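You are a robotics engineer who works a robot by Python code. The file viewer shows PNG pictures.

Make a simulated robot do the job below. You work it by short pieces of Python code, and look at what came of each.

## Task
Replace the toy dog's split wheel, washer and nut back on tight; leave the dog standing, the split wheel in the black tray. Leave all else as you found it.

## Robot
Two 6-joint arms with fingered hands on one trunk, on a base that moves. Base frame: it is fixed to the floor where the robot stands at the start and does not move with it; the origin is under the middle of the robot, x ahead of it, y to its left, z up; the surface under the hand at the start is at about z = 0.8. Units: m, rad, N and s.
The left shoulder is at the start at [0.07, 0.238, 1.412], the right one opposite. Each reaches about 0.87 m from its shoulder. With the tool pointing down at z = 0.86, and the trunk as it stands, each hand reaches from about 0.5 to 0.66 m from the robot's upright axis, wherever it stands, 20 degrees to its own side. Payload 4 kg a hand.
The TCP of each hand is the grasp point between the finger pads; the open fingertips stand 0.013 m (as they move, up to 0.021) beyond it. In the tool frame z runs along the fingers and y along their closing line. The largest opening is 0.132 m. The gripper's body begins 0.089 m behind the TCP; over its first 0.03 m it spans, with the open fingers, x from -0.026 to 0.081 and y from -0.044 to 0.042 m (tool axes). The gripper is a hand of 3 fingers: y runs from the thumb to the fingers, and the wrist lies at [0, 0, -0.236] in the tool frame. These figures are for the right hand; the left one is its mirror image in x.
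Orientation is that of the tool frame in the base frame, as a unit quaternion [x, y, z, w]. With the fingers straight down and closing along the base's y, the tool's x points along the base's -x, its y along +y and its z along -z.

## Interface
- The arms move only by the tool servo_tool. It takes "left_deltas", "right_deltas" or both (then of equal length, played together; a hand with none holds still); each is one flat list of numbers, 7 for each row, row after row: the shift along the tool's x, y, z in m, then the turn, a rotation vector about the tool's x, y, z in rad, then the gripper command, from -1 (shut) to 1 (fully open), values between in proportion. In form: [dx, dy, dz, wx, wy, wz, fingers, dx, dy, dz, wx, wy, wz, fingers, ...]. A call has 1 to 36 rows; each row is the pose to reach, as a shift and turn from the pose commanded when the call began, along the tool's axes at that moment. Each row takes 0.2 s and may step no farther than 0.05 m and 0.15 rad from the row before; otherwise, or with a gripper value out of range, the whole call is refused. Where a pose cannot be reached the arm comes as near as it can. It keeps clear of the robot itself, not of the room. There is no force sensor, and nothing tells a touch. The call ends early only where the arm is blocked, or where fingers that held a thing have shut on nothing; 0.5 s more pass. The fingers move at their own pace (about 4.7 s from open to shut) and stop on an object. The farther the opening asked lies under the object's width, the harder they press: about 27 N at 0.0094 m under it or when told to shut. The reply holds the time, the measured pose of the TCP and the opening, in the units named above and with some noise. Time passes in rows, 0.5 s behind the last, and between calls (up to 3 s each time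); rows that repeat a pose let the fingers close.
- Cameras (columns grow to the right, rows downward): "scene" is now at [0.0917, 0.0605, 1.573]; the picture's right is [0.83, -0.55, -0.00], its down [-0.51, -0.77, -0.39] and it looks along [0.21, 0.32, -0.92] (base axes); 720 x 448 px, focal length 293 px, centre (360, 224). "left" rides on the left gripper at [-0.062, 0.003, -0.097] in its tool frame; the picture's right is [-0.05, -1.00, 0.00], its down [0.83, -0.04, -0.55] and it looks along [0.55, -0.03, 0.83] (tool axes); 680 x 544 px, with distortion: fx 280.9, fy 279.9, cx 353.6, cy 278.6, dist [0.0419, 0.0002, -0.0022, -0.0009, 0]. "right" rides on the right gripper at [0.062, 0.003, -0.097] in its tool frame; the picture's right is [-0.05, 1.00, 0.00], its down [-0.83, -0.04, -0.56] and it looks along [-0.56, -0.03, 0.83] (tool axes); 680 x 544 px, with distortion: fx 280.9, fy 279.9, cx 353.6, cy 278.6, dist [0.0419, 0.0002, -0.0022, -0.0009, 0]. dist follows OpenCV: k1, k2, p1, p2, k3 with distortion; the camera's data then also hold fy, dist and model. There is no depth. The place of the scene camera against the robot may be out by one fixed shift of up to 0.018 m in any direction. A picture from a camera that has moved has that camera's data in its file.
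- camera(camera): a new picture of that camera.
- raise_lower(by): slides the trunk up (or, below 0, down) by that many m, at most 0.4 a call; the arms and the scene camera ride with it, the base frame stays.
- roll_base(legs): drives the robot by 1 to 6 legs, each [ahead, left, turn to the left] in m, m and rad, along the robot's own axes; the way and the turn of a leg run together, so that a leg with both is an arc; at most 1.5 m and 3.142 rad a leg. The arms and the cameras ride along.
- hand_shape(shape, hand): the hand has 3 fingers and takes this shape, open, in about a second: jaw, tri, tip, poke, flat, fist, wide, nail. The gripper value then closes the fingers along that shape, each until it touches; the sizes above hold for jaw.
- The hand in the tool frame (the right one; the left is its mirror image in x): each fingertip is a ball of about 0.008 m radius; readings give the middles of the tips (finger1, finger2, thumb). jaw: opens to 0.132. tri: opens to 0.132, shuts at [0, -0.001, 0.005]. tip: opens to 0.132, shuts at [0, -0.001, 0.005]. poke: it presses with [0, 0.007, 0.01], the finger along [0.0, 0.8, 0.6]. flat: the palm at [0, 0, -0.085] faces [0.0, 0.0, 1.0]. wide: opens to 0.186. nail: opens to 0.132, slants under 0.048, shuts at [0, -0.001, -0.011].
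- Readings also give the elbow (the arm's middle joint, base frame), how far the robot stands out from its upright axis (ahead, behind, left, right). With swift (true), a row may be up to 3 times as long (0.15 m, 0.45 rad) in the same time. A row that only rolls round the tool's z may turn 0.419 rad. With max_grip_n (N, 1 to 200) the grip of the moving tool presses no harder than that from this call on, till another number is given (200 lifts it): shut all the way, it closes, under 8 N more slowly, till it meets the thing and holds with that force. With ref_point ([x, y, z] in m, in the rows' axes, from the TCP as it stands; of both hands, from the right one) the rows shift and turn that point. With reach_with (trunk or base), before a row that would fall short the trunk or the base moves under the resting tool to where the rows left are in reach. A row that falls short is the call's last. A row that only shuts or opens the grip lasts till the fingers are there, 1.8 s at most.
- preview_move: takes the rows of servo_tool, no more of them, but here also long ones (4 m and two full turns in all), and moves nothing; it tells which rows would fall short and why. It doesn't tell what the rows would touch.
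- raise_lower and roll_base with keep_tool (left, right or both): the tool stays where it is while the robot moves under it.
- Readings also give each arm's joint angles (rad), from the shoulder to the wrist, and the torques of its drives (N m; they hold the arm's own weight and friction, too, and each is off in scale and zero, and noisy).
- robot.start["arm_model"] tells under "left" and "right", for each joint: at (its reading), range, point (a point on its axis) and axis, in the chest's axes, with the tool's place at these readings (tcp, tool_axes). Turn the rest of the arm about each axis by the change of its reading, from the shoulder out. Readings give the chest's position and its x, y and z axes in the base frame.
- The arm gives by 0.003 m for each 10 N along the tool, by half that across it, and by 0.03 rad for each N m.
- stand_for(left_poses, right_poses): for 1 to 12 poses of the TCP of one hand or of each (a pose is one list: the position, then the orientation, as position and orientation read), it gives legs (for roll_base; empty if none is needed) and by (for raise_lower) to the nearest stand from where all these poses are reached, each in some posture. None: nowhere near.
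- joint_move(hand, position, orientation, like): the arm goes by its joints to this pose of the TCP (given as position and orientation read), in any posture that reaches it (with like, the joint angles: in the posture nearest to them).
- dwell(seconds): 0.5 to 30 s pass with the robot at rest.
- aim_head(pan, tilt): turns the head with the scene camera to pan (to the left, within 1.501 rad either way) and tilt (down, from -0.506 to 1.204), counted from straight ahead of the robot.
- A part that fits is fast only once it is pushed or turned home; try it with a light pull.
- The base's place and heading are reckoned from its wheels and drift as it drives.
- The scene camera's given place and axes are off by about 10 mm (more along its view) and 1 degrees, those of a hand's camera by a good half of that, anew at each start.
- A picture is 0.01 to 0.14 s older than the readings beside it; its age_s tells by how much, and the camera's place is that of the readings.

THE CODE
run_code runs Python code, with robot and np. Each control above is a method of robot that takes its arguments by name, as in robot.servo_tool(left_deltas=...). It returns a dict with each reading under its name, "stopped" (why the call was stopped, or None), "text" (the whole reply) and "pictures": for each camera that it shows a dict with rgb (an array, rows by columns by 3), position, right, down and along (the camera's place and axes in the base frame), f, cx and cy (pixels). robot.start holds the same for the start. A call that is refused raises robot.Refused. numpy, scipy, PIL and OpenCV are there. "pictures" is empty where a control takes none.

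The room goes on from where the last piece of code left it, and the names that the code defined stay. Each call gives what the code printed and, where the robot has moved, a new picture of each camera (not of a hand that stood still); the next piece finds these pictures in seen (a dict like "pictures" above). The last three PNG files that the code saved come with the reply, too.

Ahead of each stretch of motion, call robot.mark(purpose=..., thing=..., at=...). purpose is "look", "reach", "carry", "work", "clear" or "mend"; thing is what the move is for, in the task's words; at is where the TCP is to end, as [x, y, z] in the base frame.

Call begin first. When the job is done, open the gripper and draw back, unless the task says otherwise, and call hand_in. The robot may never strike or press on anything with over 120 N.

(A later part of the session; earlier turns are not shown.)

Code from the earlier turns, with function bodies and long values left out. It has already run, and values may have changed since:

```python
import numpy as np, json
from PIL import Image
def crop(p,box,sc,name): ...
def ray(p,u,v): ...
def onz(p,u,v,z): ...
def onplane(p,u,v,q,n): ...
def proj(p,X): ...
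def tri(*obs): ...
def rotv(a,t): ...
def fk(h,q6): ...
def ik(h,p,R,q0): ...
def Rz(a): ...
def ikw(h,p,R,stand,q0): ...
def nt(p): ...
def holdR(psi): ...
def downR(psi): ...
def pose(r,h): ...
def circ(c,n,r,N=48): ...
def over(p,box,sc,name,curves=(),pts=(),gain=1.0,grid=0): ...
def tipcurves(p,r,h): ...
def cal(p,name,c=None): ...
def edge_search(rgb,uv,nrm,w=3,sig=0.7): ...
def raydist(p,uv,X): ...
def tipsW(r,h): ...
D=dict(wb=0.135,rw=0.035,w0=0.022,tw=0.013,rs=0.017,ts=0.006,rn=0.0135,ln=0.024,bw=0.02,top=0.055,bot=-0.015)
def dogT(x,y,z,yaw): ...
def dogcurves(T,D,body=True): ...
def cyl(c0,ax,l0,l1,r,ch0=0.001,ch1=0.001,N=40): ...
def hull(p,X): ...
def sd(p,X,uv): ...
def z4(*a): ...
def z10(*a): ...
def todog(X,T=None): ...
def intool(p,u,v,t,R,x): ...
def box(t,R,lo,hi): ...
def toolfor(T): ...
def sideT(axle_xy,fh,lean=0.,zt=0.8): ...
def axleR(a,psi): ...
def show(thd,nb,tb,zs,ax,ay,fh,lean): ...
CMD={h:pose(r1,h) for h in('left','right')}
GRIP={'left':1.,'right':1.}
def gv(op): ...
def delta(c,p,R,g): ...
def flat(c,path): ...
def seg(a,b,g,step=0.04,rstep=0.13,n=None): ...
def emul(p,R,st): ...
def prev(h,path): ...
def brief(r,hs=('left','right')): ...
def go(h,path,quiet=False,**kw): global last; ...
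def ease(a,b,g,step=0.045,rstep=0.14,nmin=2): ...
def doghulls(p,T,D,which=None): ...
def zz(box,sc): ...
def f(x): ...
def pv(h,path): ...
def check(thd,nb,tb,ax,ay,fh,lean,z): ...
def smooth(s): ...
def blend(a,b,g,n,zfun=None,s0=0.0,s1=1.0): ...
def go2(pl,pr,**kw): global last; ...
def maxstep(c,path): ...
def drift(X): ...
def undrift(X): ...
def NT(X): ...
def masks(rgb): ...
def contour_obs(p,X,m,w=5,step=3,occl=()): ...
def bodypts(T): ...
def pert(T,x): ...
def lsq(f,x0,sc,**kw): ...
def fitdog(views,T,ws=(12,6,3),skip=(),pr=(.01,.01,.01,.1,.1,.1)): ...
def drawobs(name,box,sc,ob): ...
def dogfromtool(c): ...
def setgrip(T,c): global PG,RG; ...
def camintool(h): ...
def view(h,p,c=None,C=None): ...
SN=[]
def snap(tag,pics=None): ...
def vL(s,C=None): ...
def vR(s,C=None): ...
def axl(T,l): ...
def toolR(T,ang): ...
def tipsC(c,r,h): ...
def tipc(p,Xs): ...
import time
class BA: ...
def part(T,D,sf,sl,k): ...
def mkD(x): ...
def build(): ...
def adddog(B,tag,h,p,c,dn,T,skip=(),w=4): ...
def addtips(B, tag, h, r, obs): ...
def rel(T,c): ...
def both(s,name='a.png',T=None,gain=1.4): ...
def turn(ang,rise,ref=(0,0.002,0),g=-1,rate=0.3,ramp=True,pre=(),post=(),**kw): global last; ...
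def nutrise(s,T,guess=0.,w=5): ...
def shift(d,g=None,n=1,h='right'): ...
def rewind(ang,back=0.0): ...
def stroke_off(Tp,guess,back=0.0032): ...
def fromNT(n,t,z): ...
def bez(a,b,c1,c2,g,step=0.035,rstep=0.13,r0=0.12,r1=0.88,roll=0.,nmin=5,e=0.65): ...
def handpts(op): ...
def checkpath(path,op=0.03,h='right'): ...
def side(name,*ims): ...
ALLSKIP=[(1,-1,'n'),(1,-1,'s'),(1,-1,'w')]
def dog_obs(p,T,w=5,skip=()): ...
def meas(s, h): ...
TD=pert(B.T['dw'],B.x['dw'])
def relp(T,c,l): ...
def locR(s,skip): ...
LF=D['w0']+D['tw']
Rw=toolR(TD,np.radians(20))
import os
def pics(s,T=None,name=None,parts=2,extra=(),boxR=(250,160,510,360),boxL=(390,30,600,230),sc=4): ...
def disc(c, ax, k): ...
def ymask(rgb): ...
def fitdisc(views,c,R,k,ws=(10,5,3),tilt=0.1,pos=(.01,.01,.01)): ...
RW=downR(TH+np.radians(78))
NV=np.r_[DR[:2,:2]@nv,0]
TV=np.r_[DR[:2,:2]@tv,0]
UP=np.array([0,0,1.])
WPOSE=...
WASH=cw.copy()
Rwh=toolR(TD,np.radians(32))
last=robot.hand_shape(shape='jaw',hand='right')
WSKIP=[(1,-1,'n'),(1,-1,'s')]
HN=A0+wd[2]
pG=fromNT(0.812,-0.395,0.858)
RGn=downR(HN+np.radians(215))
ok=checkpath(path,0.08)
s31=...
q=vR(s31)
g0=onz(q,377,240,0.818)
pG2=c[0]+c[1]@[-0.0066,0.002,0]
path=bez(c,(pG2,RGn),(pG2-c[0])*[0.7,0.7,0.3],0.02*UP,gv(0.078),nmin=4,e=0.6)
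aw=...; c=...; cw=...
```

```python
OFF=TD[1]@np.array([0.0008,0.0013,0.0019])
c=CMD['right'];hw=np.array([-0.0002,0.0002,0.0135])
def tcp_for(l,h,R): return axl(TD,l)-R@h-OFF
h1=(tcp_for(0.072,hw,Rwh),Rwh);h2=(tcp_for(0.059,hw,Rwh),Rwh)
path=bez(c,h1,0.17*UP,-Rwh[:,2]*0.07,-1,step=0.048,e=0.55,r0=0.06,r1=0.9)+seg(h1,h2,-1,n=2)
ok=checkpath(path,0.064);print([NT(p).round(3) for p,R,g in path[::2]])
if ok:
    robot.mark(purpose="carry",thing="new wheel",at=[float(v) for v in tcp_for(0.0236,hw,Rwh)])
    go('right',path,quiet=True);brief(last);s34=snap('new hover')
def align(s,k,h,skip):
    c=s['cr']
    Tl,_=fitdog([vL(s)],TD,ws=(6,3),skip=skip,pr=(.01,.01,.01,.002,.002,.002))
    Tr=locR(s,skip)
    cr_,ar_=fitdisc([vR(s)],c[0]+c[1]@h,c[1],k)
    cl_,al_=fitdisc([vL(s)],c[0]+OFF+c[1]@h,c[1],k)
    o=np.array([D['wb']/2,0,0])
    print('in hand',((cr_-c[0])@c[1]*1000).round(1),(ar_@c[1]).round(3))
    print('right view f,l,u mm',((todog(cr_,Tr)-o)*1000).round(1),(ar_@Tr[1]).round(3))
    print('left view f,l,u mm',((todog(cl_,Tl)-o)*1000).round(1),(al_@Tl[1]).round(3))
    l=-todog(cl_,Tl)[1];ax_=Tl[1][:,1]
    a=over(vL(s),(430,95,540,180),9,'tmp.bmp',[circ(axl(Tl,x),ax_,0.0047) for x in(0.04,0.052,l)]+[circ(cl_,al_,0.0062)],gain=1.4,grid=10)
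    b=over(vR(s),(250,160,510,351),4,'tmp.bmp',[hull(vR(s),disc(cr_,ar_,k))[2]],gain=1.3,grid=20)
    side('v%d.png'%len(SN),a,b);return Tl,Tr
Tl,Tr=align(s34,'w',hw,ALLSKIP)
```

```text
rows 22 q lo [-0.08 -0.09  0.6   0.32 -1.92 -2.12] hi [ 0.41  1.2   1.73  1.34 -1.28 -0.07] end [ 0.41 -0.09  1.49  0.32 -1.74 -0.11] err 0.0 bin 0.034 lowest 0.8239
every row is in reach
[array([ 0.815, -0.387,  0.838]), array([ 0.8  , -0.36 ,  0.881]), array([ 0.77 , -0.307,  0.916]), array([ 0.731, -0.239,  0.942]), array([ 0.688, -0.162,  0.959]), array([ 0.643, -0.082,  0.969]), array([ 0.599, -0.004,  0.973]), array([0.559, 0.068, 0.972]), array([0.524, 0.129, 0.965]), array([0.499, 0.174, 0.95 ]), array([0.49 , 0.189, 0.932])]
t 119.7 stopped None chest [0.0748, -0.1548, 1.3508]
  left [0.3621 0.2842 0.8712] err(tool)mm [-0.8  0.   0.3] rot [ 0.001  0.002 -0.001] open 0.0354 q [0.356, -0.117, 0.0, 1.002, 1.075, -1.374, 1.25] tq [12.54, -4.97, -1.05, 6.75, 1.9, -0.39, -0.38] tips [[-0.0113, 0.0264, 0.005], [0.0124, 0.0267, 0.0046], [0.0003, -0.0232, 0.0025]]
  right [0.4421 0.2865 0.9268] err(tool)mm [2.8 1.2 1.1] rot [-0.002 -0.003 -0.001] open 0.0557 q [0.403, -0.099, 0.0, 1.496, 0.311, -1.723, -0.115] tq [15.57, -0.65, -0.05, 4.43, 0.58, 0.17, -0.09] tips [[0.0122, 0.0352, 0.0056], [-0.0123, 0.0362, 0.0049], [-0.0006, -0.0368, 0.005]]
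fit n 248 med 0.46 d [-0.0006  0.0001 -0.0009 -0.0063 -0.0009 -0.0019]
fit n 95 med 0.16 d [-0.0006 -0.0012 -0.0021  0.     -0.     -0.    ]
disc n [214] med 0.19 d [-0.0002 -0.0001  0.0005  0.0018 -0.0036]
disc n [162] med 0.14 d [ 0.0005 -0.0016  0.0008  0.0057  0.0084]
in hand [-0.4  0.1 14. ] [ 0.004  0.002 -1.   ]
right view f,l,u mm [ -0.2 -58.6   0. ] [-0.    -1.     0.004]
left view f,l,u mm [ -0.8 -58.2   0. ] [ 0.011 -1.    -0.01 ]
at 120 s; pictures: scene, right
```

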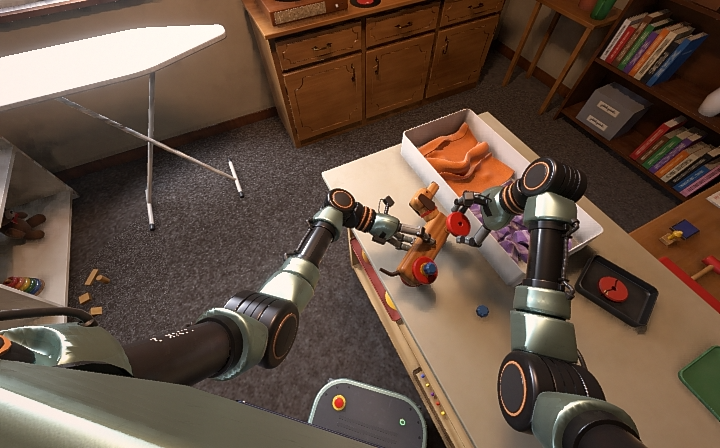

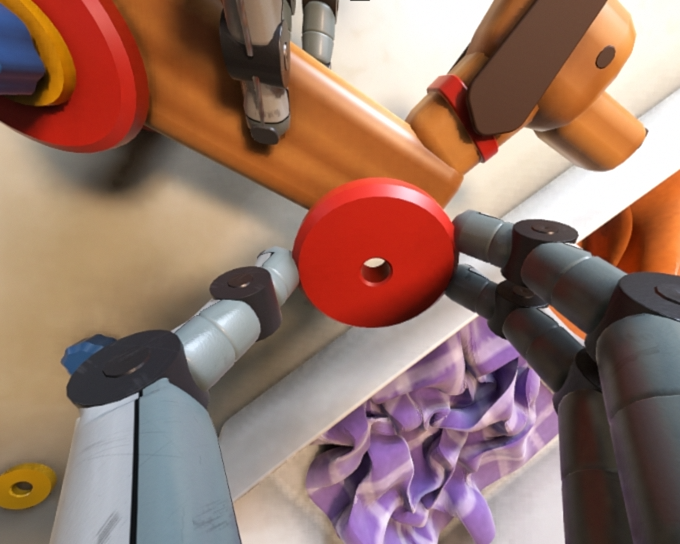

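```python
print(len(SN),os.getcwd());Image.open('v%d.png'%len(SN)).save('look1.png')
```

```text
33 /workdir/runs/start0
at 120 s; pictures: none, as the robot has not moved
```

View /workdir/runs/start0/look1.png

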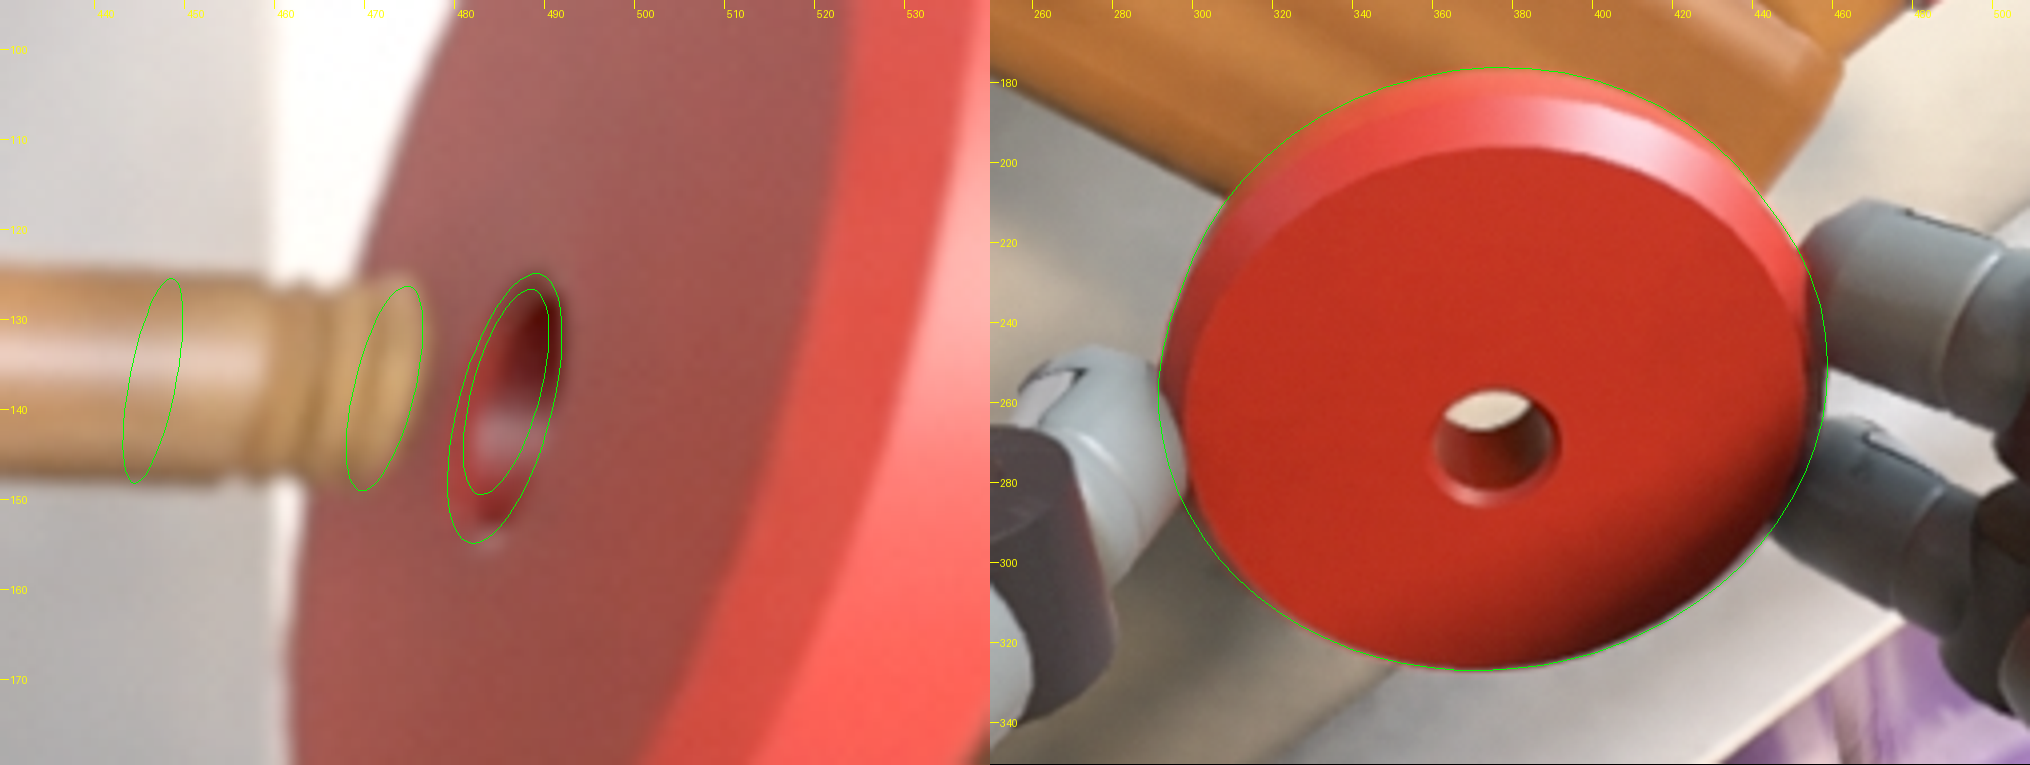

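```python
def dmove(f,l,u,g=None,n=2):
    c=CMD['right'];return seg(c,(c[0]+TD[1]@np.array([f,l,u]),c[1]),GRIP['right'] if g is None else g,n=n)
c=CMD['right'];path=[(c[0]+TD[1]@np.array(d),c[1],-1) for d in([0.0009,0.003,0],[0.0009,0.006,0],[0.0009,0.009,0])]
go('right',path,quiet=True);brief(last);s35=snap('new start')
Tl,Tr=align(s35,'w',hw,ALLSKIP)
c=CMD['right'];cw,aw=fitdisc([vR(s35)],c[0]+c[1]@hw,c[1],'w');lnow=-todog(cw,Tr)[1];print(lnow)
if lnow<0.0507 and np.linalg.norm((aw@c[1])[:2])<0.03:
    go('right',dmove(0,lnow-0.0232,0,n=5),quiet=True);brief(last);s36=snap('new home');Tl,Tr=align(s36,'w',hw,ALLSKIP);pics(s36,name='home.png')
time.sleep(0.5)
```

```text
t 120.6 stopped None chest [0.0748, -0.1548, 1.3508]
  left [0.362  0.2842 0.8712] err(tool)mm [-0.8  0.1  0.2] rot [ 0.001  0.002 -0.001] open 0.0354 q [0.356, -0.117, 0.0, 1.004, 1.075, -1.374, 1.25] tq [12.36, -5.66, -0.79, 6.62, 1.83, -0.35, -0.46] tips [[-0.0113, 0.0264, 0.005], [0.0124, 0.0267, 0.0046], [0.0003, -0.0232, 0.0025]]
  right [0.4416 0.2895 0.919 ] err(tool)mm [1.6 1.3 0.2] rot [-0.002 -0.003 -0.001] open 0.0557 q [0.405, -0.103, 0.0, 1.468, 0.307, -1.698, -0.124] tq [15.78, -1.42, -0.08, 4.34, 0.38, 0.21, -0.08] tips [[0.0122, 0.0352, 0.0056], [-0.0123, 0.0362, 0.0049], [-0.0006, -0.0368, 0.005]]
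fit n 245 med 0.43 d [-0.0006  0.0001 -0.0009 -0.0067 -0.0016 -0.0019]
fit n 77 med 0.13 d [-0.0011 -0.0004 -0.001   0.     -0.      0.    ]
disc n [210] med 0.2 d [-0.0001 -0.0001  0.0004  0.0054 -0.0001]
disc n [151] med 0.11 d [-0.001  -0.0017 -0.0005  0.0008  0.0124]
in hand [-0.3  0.1 13.9] [ 0.     0.005 -1.   ]
right view f,l,u mm [  1.1 -50.5  -1.1] [ 0.005 -1.     0.003]
left view f,l,u mm [  0.7 -50.5  -1.3] [ 0.009 -1.    -0.017]
disc n [210] med 0.2 d [-0.0001 -0.0001  0.0004  0.0054 -0.0001]
0.05048264174415982
t 122.0 stopped None chest [0.0747, -0.1551, 1.3508]
  left [0.3622 0.2841 0.8712] err(tool)mm [-0.8 -0.   0.4] rot [ 0.001  0.002 -0.001] open 0.0354 q [0.358, -0.117, 0.0, 1.002, 1.073, -1.372, 1.25] tq [12.51, -5.3, -0.66, 6.46, 1.82, -0.46, -0.43] tips [[-0.0113, 0.0264, 0.005], [0.0124, 0.0267, 0.0046], [-0.0002, -0.024, 0.0038]]
  right [0.4346 0.2986 0.8945] err(tool)mm [ 1.3  2.  -0. ] rot [-0.002 -0.003 -0.001] open 0.0557 q [0.405, -0.122, 0.0, 1.386, 0.286, -1.62, -0.145] tq [14.39, -1.2, -0.04, 4.45, 0.15, 0.22, -0.05] tips [[0.0122, 0.0352, 0.0056], [-0.0123, 0.0362, 0.0049], [-0.0006, -0.0368, 0.005]]
fit n 242 med 0.41 d [-0.0006  0.0001 -0.0009 -0.0043 -0.0004 -0.0006]
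fit n 57 med 0.14 d [-0.0014  0.0001 -0.0018 -0.     -0.      0.    ]
disc n [178] med 0.18 d [ 0.0001 -0.0002  0.      0.0071  0.0067]
disc n [91] med 0.17 d [0.0053 0.0016 0.0024 0.017  0.043 ]
in hand [-0.1  0.  13.5] [-0.007  0.007 -1.   ]
right view f,l,u mm [  1.3 -24.1  -0.1] [ 0.01  -1.    -0.002]
left view f,l,u mm [  0.  -20.5   6.2] [ 0.038 -0.999 -0.032]
at 122 s; pictures: scene, right, home.png
```

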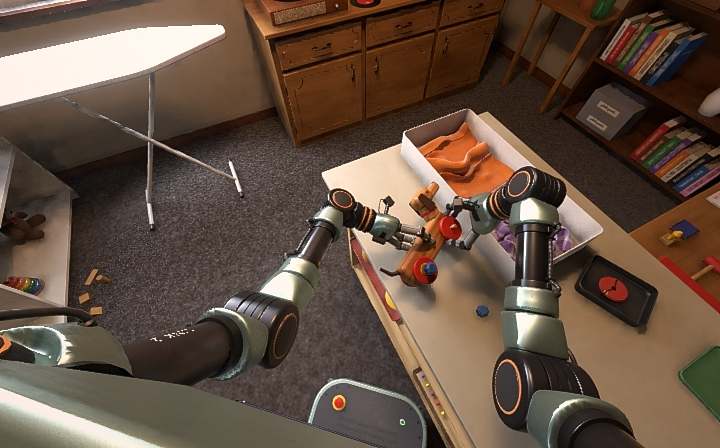

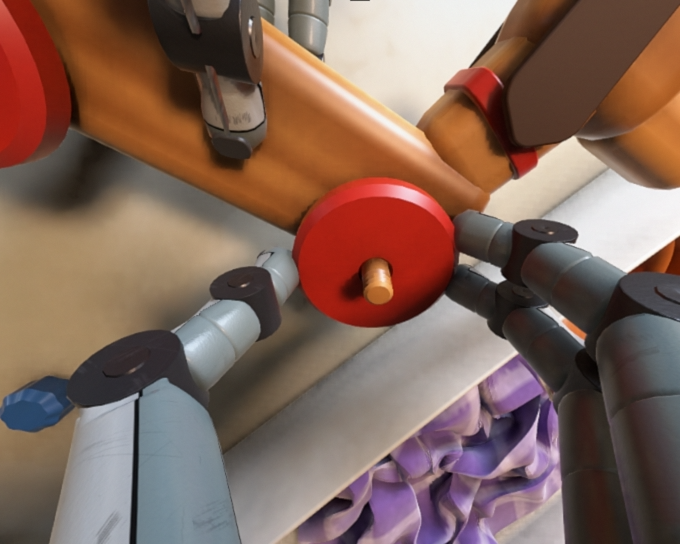

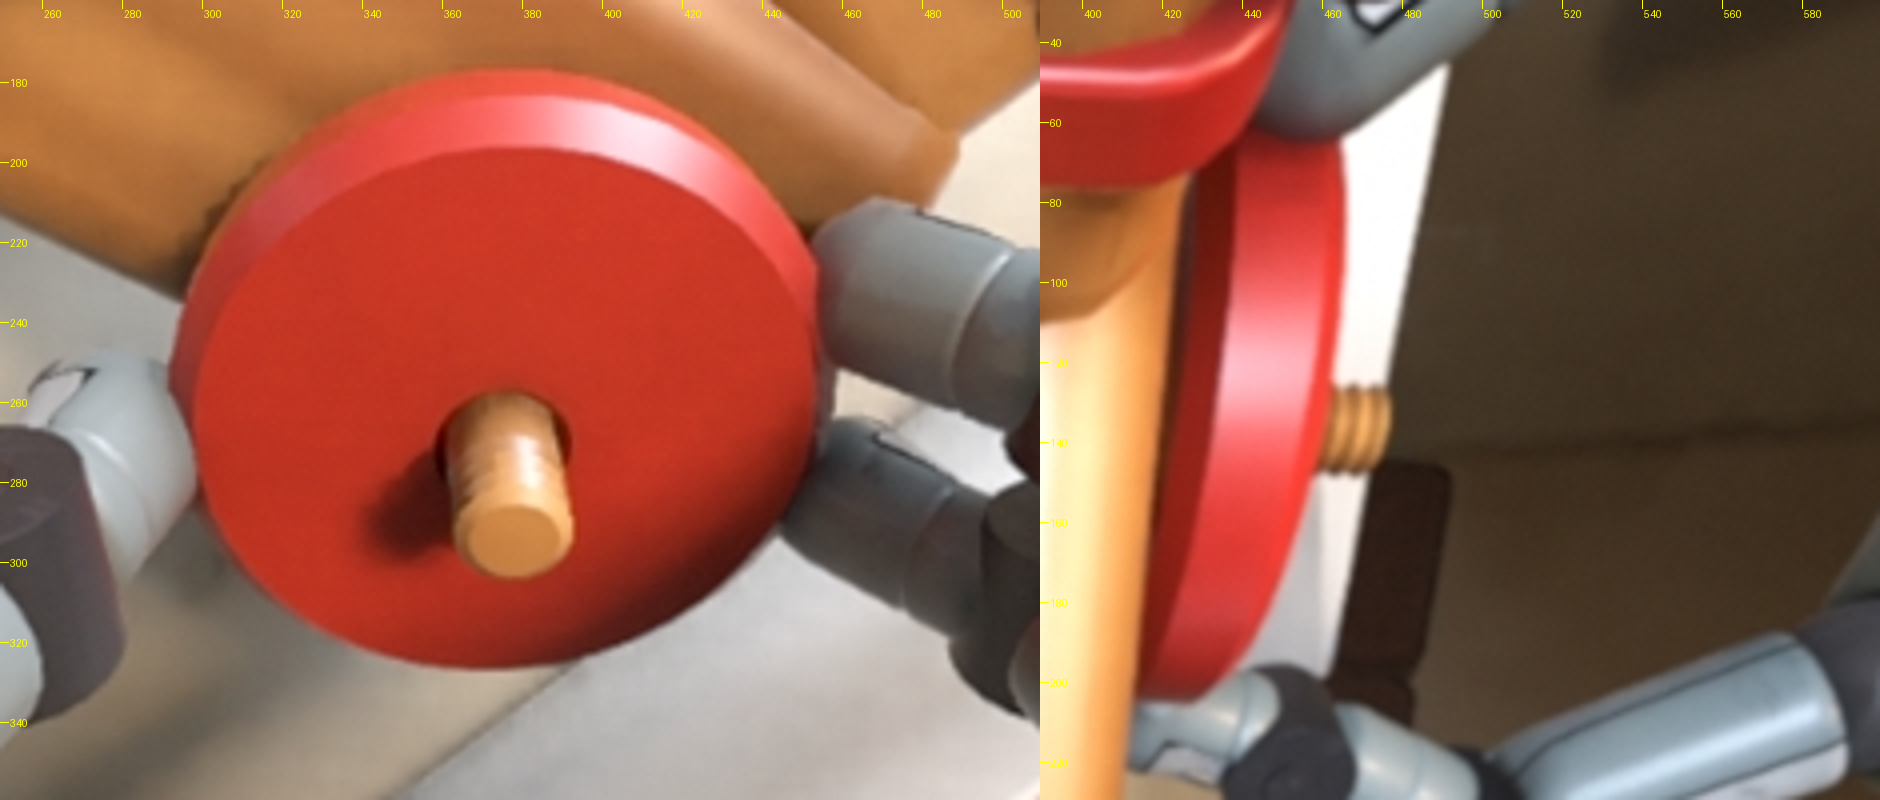

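```python
c=CMD['right'];back=(c[0]-0.055*c[1][:,2],c[1])
robot.mark(purpose="clear",thing="new wheel",at=[float(v) for v in back[0]])
go('right',[(c[0],c[1],gv(0.078))]+ease(c,back,gv(0.078),nmin=4),quiet=True);s37=snap('new on')
pWg=WPOSE[0]+WPOSE[1]@[-0.0003,-0.0005,0];pWg[2]=0.7973
robot.mark(purpose="reach",thing="washer",at=[float(v) for v in pWg])
last=robot.hand_shape(shape='nail',hand='right')
path=bez(back,(pWg+0.016*UP,RW),0.01*UP-0.07*TV-0.025*NV,0.12*UP+0.0*TV-0.02*NV,gv(0.04),step=0.028,e=0.5,r0=0.05,nmin=15)
if checkpath(path,0.09):
    go('right',path);s38=snap('over washer2');c=CMD['right']
    cw,aw=fitdisc([vR(s38)],WASH,c[1],'s',tilt=0.001);print((cw-c[0])@c[1],cw,WASH)
pics(s37,name='newon.png');time.sleep(0.5)
```

```text
rows 15 q lo [-0.15 -0.07  1.6   0.27 -1.98 -0.08] hi [ 0.38  0.28  2.05  0.34 -1.71  0.31] end [-0.15  0.27  1.87  0.27 -1.71  0.29] err 0.0 bin 0.019 lowest 0.7993
every row is in reach
t 128.6 stopped None chest [0.0748, -0.1551, 1.3503]
  right [0.5192 0.0202 0.8138] err(tool)mm [ 3.   1.9 -0.5] rot [-0.004  0.001 -0.002] open 0.0405 q [-0.154, 0.262, 0.0, 1.861, 0.26, -1.691, 0.281] tq [5.22, 2.47, 0.0, 4.61, -0.08, -0.04, -0.03] tips [[0.0121, 0.0281, -0.0117], [-0.0116, 0.0282, -0.0109], [-0.0003, -0.0291, -0.0125]]
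disc n [92] med 0.12 d [-0.0003 -0.0005 -0.      0.      0.    ]
[-0.0004 -0.0016  0.0142] [0.5194 0.0154 0.7991] [0.5195 0.016  0.799 ]
at 129 s; pictures: scene, right, newon.png
```

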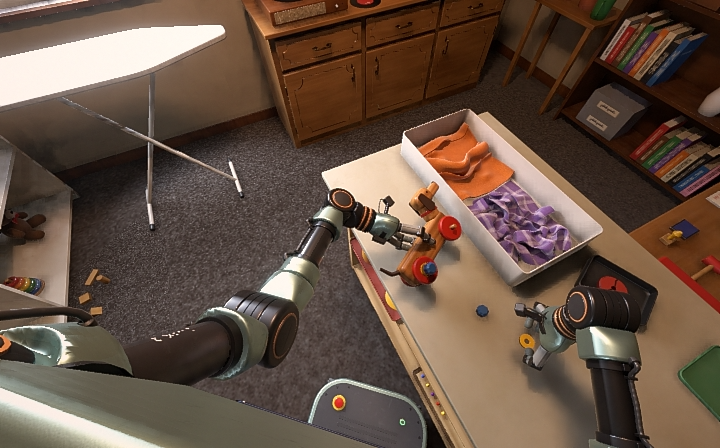

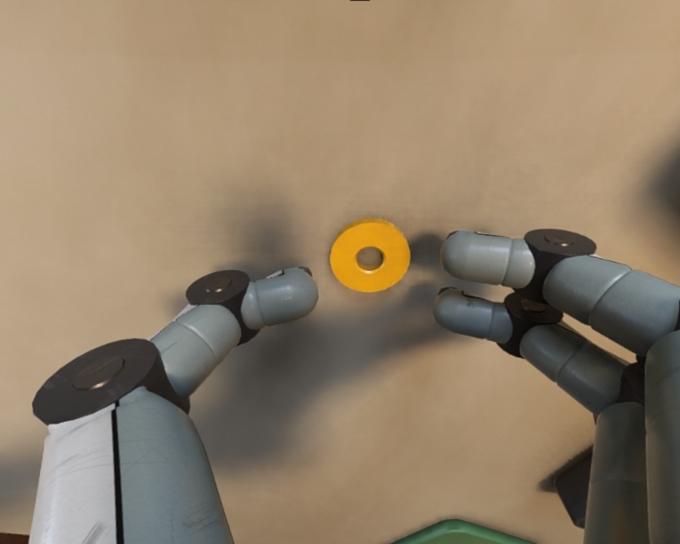

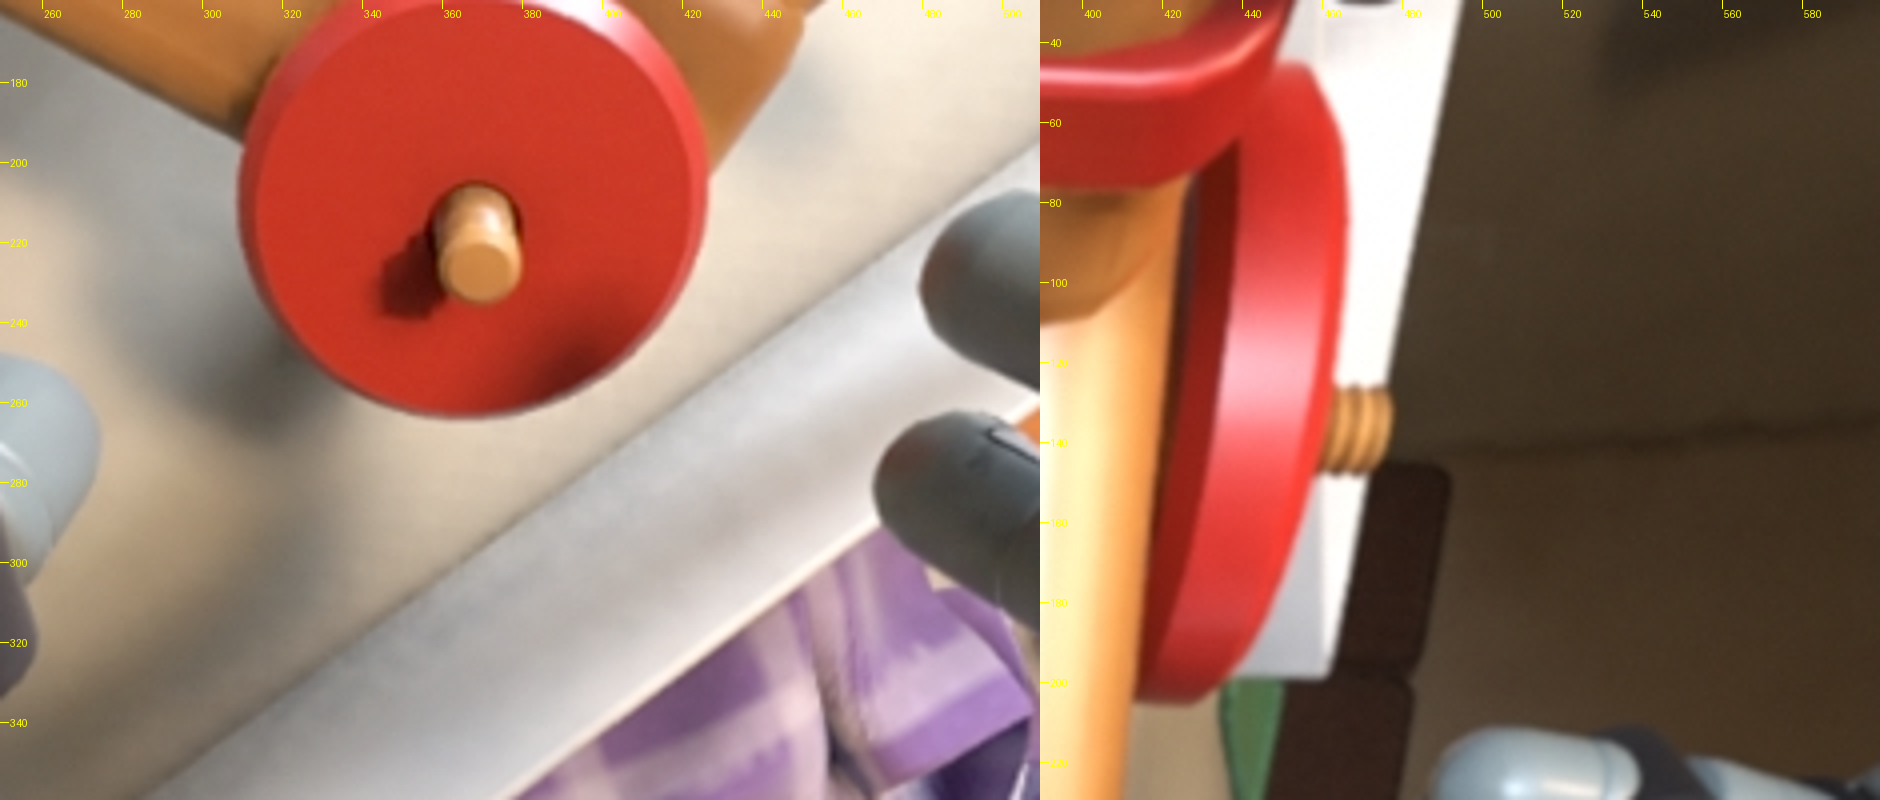

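```python
c=CMD['right'];tg=(c[0]+c[1]@[-0.0003,-0.0005,0.0170],c[1])
go('right',ease(c,tg,gv(0.04),nmin=3)+[(tg[0],tg[1],-1)],max_grip_n=5);s39=snap('washer2 gripped');c=CMD['right']
cw,aw=fitdisc([vR(s39)],c[0]-0.002*c[1][:,2],c[1],'s');print((cw-c[0])@c[1],aw@c[1])
if 0.018<last['right_opening']<0.027:
    robot.mark(purpose="carry",thing="washer",at=[float(v) for v in axl(TD,LF)])
    go('right',shift([0,0,-0.016],-1,n=2));s40=snap('washer2 lifted');c=CMD['right']
    cw,aw=fitdisc([vR(s40)],c[0]-0.001*c[1][:,2],c[1],'s');hs=(cw-c[0])@c[1];print(hs,aw@c[1])
```

```text
t 130.9 stopped None chest [0.0746, -0.1552, 1.3503]
  right [0.5191 0.0177 0.797 ] err(tool)mm [ 1.7  0.4 -0.7] rot [-0.004  0.001 -0.002] open 0.0218 q [-0.159, 0.25, 0.0, 1.815, 0.248, -1.642, 0.267] tq [4.46, 2.44, 0.12, 4.08, -0.03, -0.06, -0.05] tips [[0.0119, 0.0172, -0.0115], [-0.0117, 0.018, -0.011], [0.0001, -0.0221, -0.0118]]
disc n [88] med 0.19 d [-0.0011 -0.0011  0.0004 -0.0002 -0.0105]
[-0.0011 -0.0011 -0.0016] [ 0.0105 -0.0002 -0.9999]
t 131.8 stopped None chest [0.0748, -0.1552, 1.3503]
  right [0.5186 0.0169 0.8123] err(tool)mm [ 1.5 -0.5 -0. ] rot [-0.004  0.001 -0.002] open 0.0204 q [-0.161, 0.265, 0.0, 1.859, 0.265, -1.682, 0.283] tq [6.38, 2.3, -0.1, 4.17, -0.06, -0.07, -0.1] tips [[0.0117, 0.0182, -0.0099], [-0.0117, 0.018, -0.011], [-0.0005, -0.0214, -0.01]]
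disc n [95] med 0.14 d [-0.0015 -0.0012  0.0006 -0.0527 -0.0331]
[-0.0015 -0.0012 -0.0004] [ 0.0331 -0.0527 -0.9981]
at 132 s; pictures: scene, right
```

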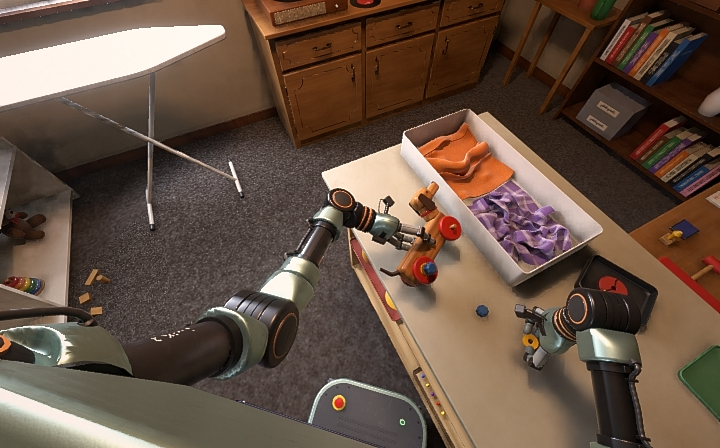

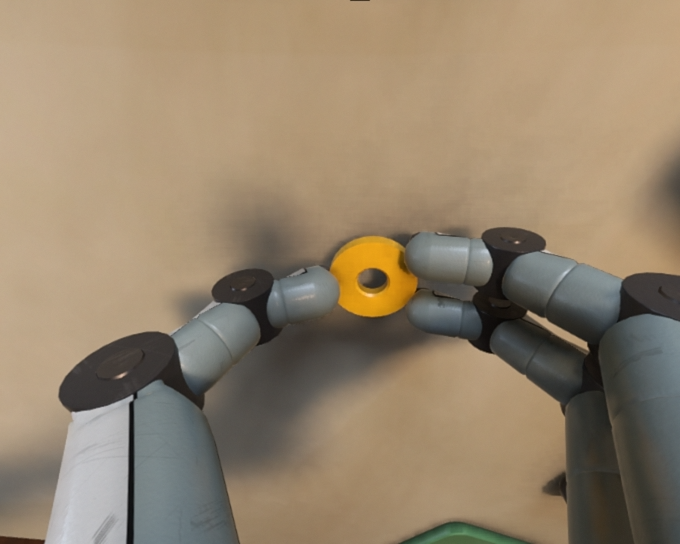

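```python
OFF=TD[1]@np.array([0.0004,0.001,0.0015])
c=CMD['right'];h1=(tcp_for(0.070,hs,Rw),Rw);h2=(tcp_for(0.058,hs,Rw),Rw)
path=bez(c,h1,0.11*UP-0.03*NV,-Rw[:,2]*0.05-0.01*NV,-1,step=0.035,e=0.55,r0=0.06,r1=0.85)+seg(h1,h2,-1,n=2)
if checkpath(path,0.04):
    go('right',path,quiet=True);brief(last);s41=snap('washer hover')
    Tl,Tr=align(s41,'s',hs,ALLSKIP)
time.sleep(0.5)
```

```text
rows 15 q lo [-0.16 -0.11  1.44  0.28 -1.93  0.09] hi [ 0.42  0.29  2.03  0.39 -1.69  0.31] end [ 0.41 -0.11  1.44  0.3  -1.69  0.09] err 0.0 bin 0.028 lowest 0.8127
every row is in reach
t 135.3 stopped None chest [0.0742, -0.1526, 1.3507]
  left [0.3621 0.2842 0.8712] err(tool)mm [-0.8  0.   0.3] rot [ 0.001  0.002 -0.001] open 0.0354 q [0.356, -0.117, 0.0, 1.004, 1.075, -1.374, 1.25] tq [12.35, -4.57, -0.88, 6.6, 1.87, -0.39, -0.42] tips [[-0.0113, 0.0264, 0.005], [0.0124, 0.0267, 0.0046], [-0.0001, -0.0236, 0.0027]]
  right [0.4393 0.295  0.9128] err(tool)mm [1.7 2.5 2. ] rot [0.    0.001 0.002] open 0.0203 q [0.414, -0.112, 0.0, 1.436, 0.302, -1.677, 0.084] tq [14.78, -1.6, 0.09, 4.41, 0.32, 0.18, -0.08] tips [[0.0117, 0.0182, -0.0099], [-0.0117, 0.018, -0.011], [-0.0005, -0.0214, -0.01]]
fit n 238 med 0.44 d [-0.0007  0.0001 -0.0009 -0.0061 -0.0003 -0.0026]
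fit n 104 med 0.11 d [-0.0016 -0.0013 -0.0021  0.     -0.     -0.    ]
disc n [87] med 0.1 d [ 0.0003 -0.0001 -0.0003 -0.0463 -0.0198]
disc n [31] med 0.21 d [-0.0157 -0.003  -0.0067 -0.1195 -0.0177]
in hand [-1.2 -1.3 -0.7] [ 0.02  -0.046 -0.999]
right view f,l,u mm [  1.1 -58.    0.9] [-0.05  -0.999  0.003]
left view f,l,u mm [  3.4 -64.6 -15.3] [-0.116 -0.993 -0.03 ]
at 135 s; pictures: scene, right
```

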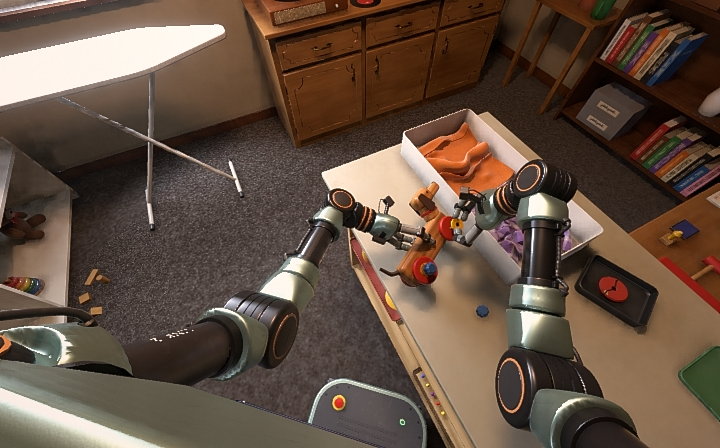

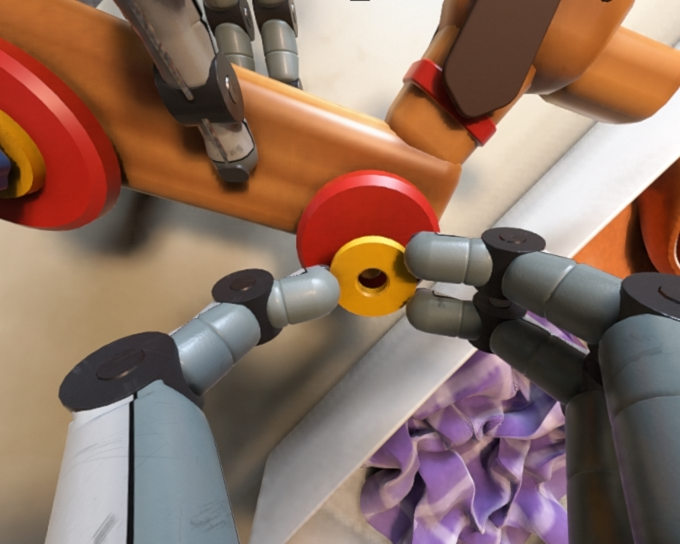

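```python
s_=s41;c=s_['cr'];cr_,ar_=fitdisc([vR(s_)],c[0]+c[1]@hs,c[1],'s')
Tr2=locR(s_,WSKIP);o_=np.array([D['wb']/2,0,0]);print((todog(cr_,Tr2)-o_)*1000)
cl_=Tl[0]+Tl[1]@todog(cr_,Tr);al_=Tl[1]@(ar_@Tr[1]);ax_=Tl[1][:,1]
over(vL(s_),(445,90,535,185),11,'look2.png',[circ(axl(Tl,x),ax_,0.0047) for x in(0.052,0.058)]+[circ(cl_,al_,0.0062),hull(vL(s_),disc(cl_,al_,'s'))[2]],gain=1.4,grid=5)
```

```text
disc n [87] med 0.1 d [ 0.0003 -0.0001 -0.0003 -0.0463 -0.0198]
fit n 184 med 0.23 d [-0.0008 -0.0025 -0.002   0.0001  0.005   0.0001]
[  0.2641 -56.7332   1.0496]
at 135 s; pictures: look2.png
```

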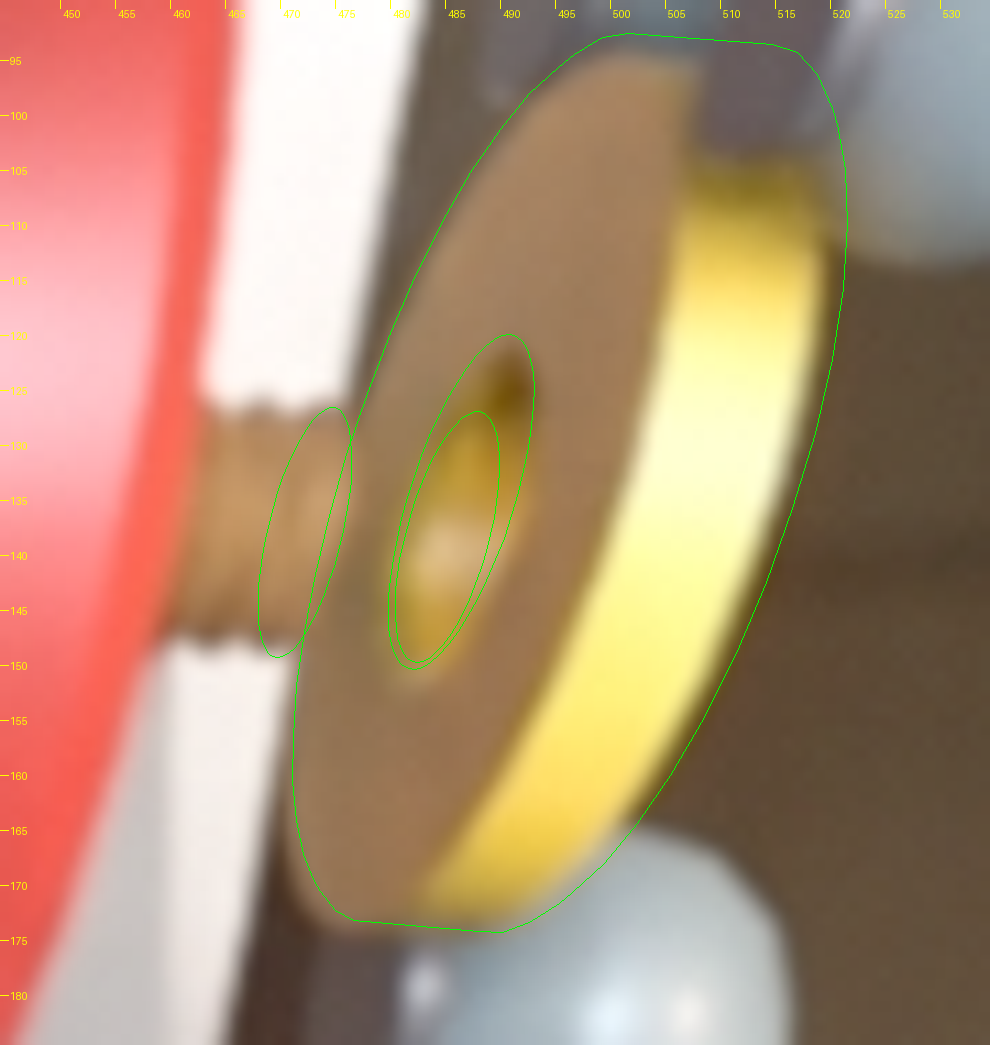

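```python
c=CMD['right'];path=[(c[0]+TD[1]@np.array(d),c[1],-1) for d in([-0.0007,0.0025,-0.0005],[-0.0007,0.005,-0.0005],[-0.0007,0.0072,-0.0005])]
go('right',path,quiet=True);brief(last);s42=snap('washer start')
c=CMD['right'];Tr=locR(s42,ALLSKIP);cw,aw=fitdisc([vR(s42)],c[0]+c[1]@hs,c[1],'s');e=todog(cw,Tr)-o_;print((cw-c[0])@c[1],aw@c[1],e)
pics(s42,name='ws.png',boxL=(440,90,540,190),boxR=(320,225,440,325),sc=8)
if -e[1]<0.0522 and np.linalg.norm((aw@c[1])[:2]-[0.025,-0.048])<0.04:
    go('right',dmove(0,-e[1]-LF-0.0004,0,n=4),quiet=True);brief(last);s43=snap('washer home');pics(s43,name='home2.png')
```

```text
t 136.1 stopped None chest [0.0742, -0.1527, 1.3507]
  left [0.3621 0.2842 0.8712] err(tool)mm [-0.8  0.   0.3] rot [ 0.001  0.002 -0.001] open 0.0354 q [0.356, -0.117, 0.0, 1.002, 1.075, -1.374, 1.25] tq [11.9, -4.97, -0.64, 6.54, 1.81, -0.38, -0.42] tips [[-0.0113, 0.0264, 0.005], [0.0124, 0.0267, 0.0046], [-0.0001, -0.0236, 0.0027]]
  right [0.4363 0.2942 0.9074] err(tool)mm [1.9 0.4 0.3] rot [-0.     0.     0.004] open 0.0203 q [0.407, -0.115, 0.0, 1.426, 0.298, -1.663, 0.08] tq [15.46, -1.46, -0.07, 4.34, 0.39, 0.16, -0.07] tips [[0.0117, 0.0182, -0.0099], [-0.0117, 0.018, -0.011], [-0.0005, -0.0214, -0.01]]
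fit n 100 med 0.1 d [-0.0008  0.0003 -0.0015  0.     -0.     -0.    ]
disc n [90] med 0.11 d [ 0.0003 -0.     -0.0003 -0.0449 -0.0194]
[-0.0012 -0.0013 -0.0007] [ 0.0194 -0.0449 -0.9988] [-0.0004 -0.0525 -0.0002]
at 136 s; pictures: scene, right, ws.png
```

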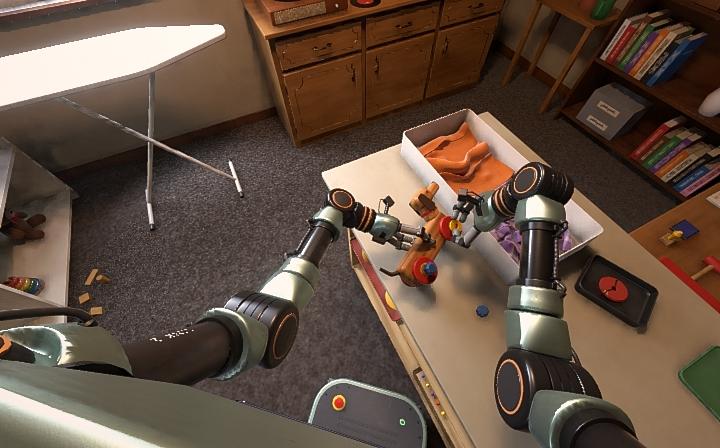

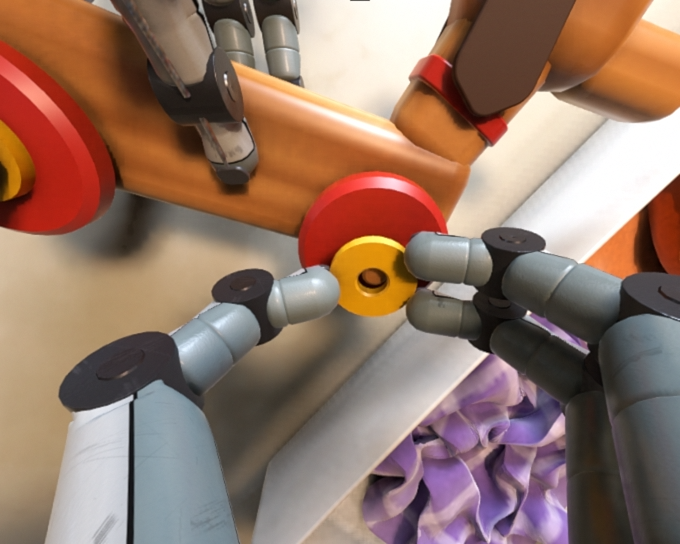

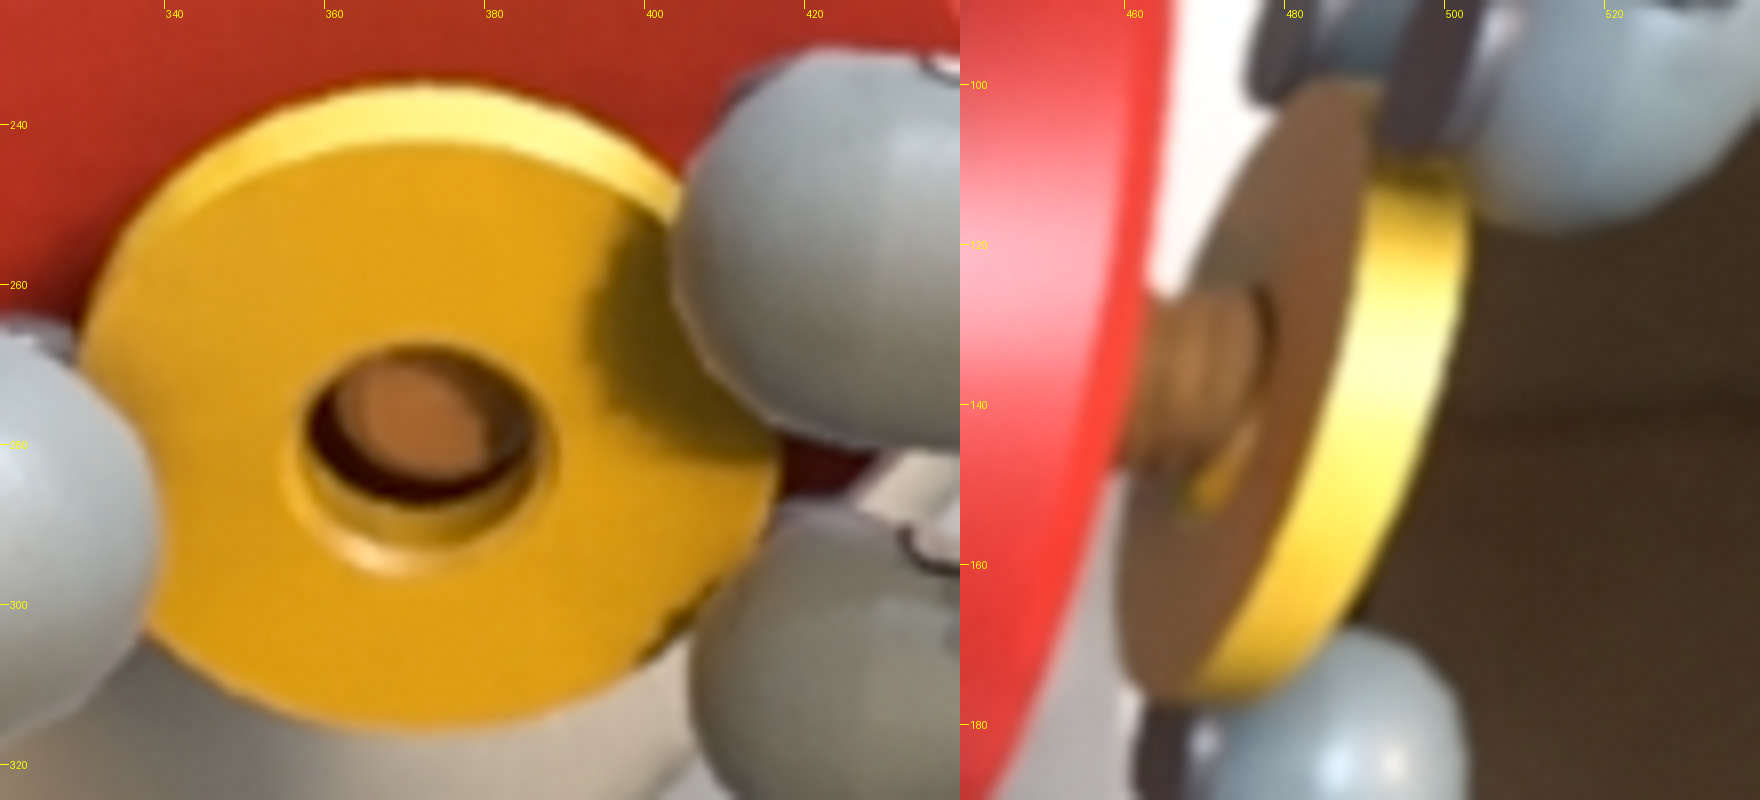

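```python
c=CMD['right'];path=[(c[0]+TD[1]@np.array(d),c[1],-1) for d in([0.0007,0.002,0],[0.0007,0.0055,0],[0.0007,0.0095,0],[0.0007,0.0128,0])]
go('right',path,quiet=True);brief(last);s43=snap('washer home')
c=CMD['right'];Tr=locR(s43,WSKIP);cw,aw=fitdisc([vR(s43)],c[0]+c[1]@hs,c[1],'s');e=todog(cw,Tr)-o_;print((cw-c[0])@c[1],aw@c[1],e)
pics(s43,name='home2.png')
```

```text
t 137.4 stopped None chest [0.0741, -0.1527, 1.3507]
  left [0.362  0.2842 0.8712] err(tool)mm [-0.8  0.1  0.2] rot [ 0.001  0.002 -0.001] open 0.0354 q [0.356, -0.117, 0.0, 1.004, 1.073, -1.374, 1.248] tq [12.14, -5.25, -0.81, 6.23, 1.91, -0.34, -0.39] tips [[-0.0113, 0.0264, 0.005], [0.0124, 0.0267, 0.0046], [-0.0001, -0.0236, 0.0027]]
  right [0.4335 0.2989 0.8946] err(tool)mm [1.3 0.5 1.4] rot [-0.     0.     0.004] open 0.0203 q [0.41, -0.122, 0.0, 1.382, 0.288, -1.623, 0.07] tq [14.76, -1.7, 0.11, 4.08, 0.37, 0.1, -0.07] tips [[0.0117, 0.0182, -0.0099], [-0.0117, 0.018, -0.011], [-0.0005, -0.0214, -0.01]]
fit n 175 med 0.13 d [-0.0003 -0.0015 -0.001   0.0001  0.0086  0.0075]
disc n [94] med 0.13 d [-0.0003  0.0002  0.0002 -0.0571 -0.057 ]
[-0.0018 -0.001  -0.0002] [ 0.0569 -0.0571 -0.9967] [-0.0002 -0.0378 -0.0006]
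at 137 s; pictures: scene, right, home2.png
```

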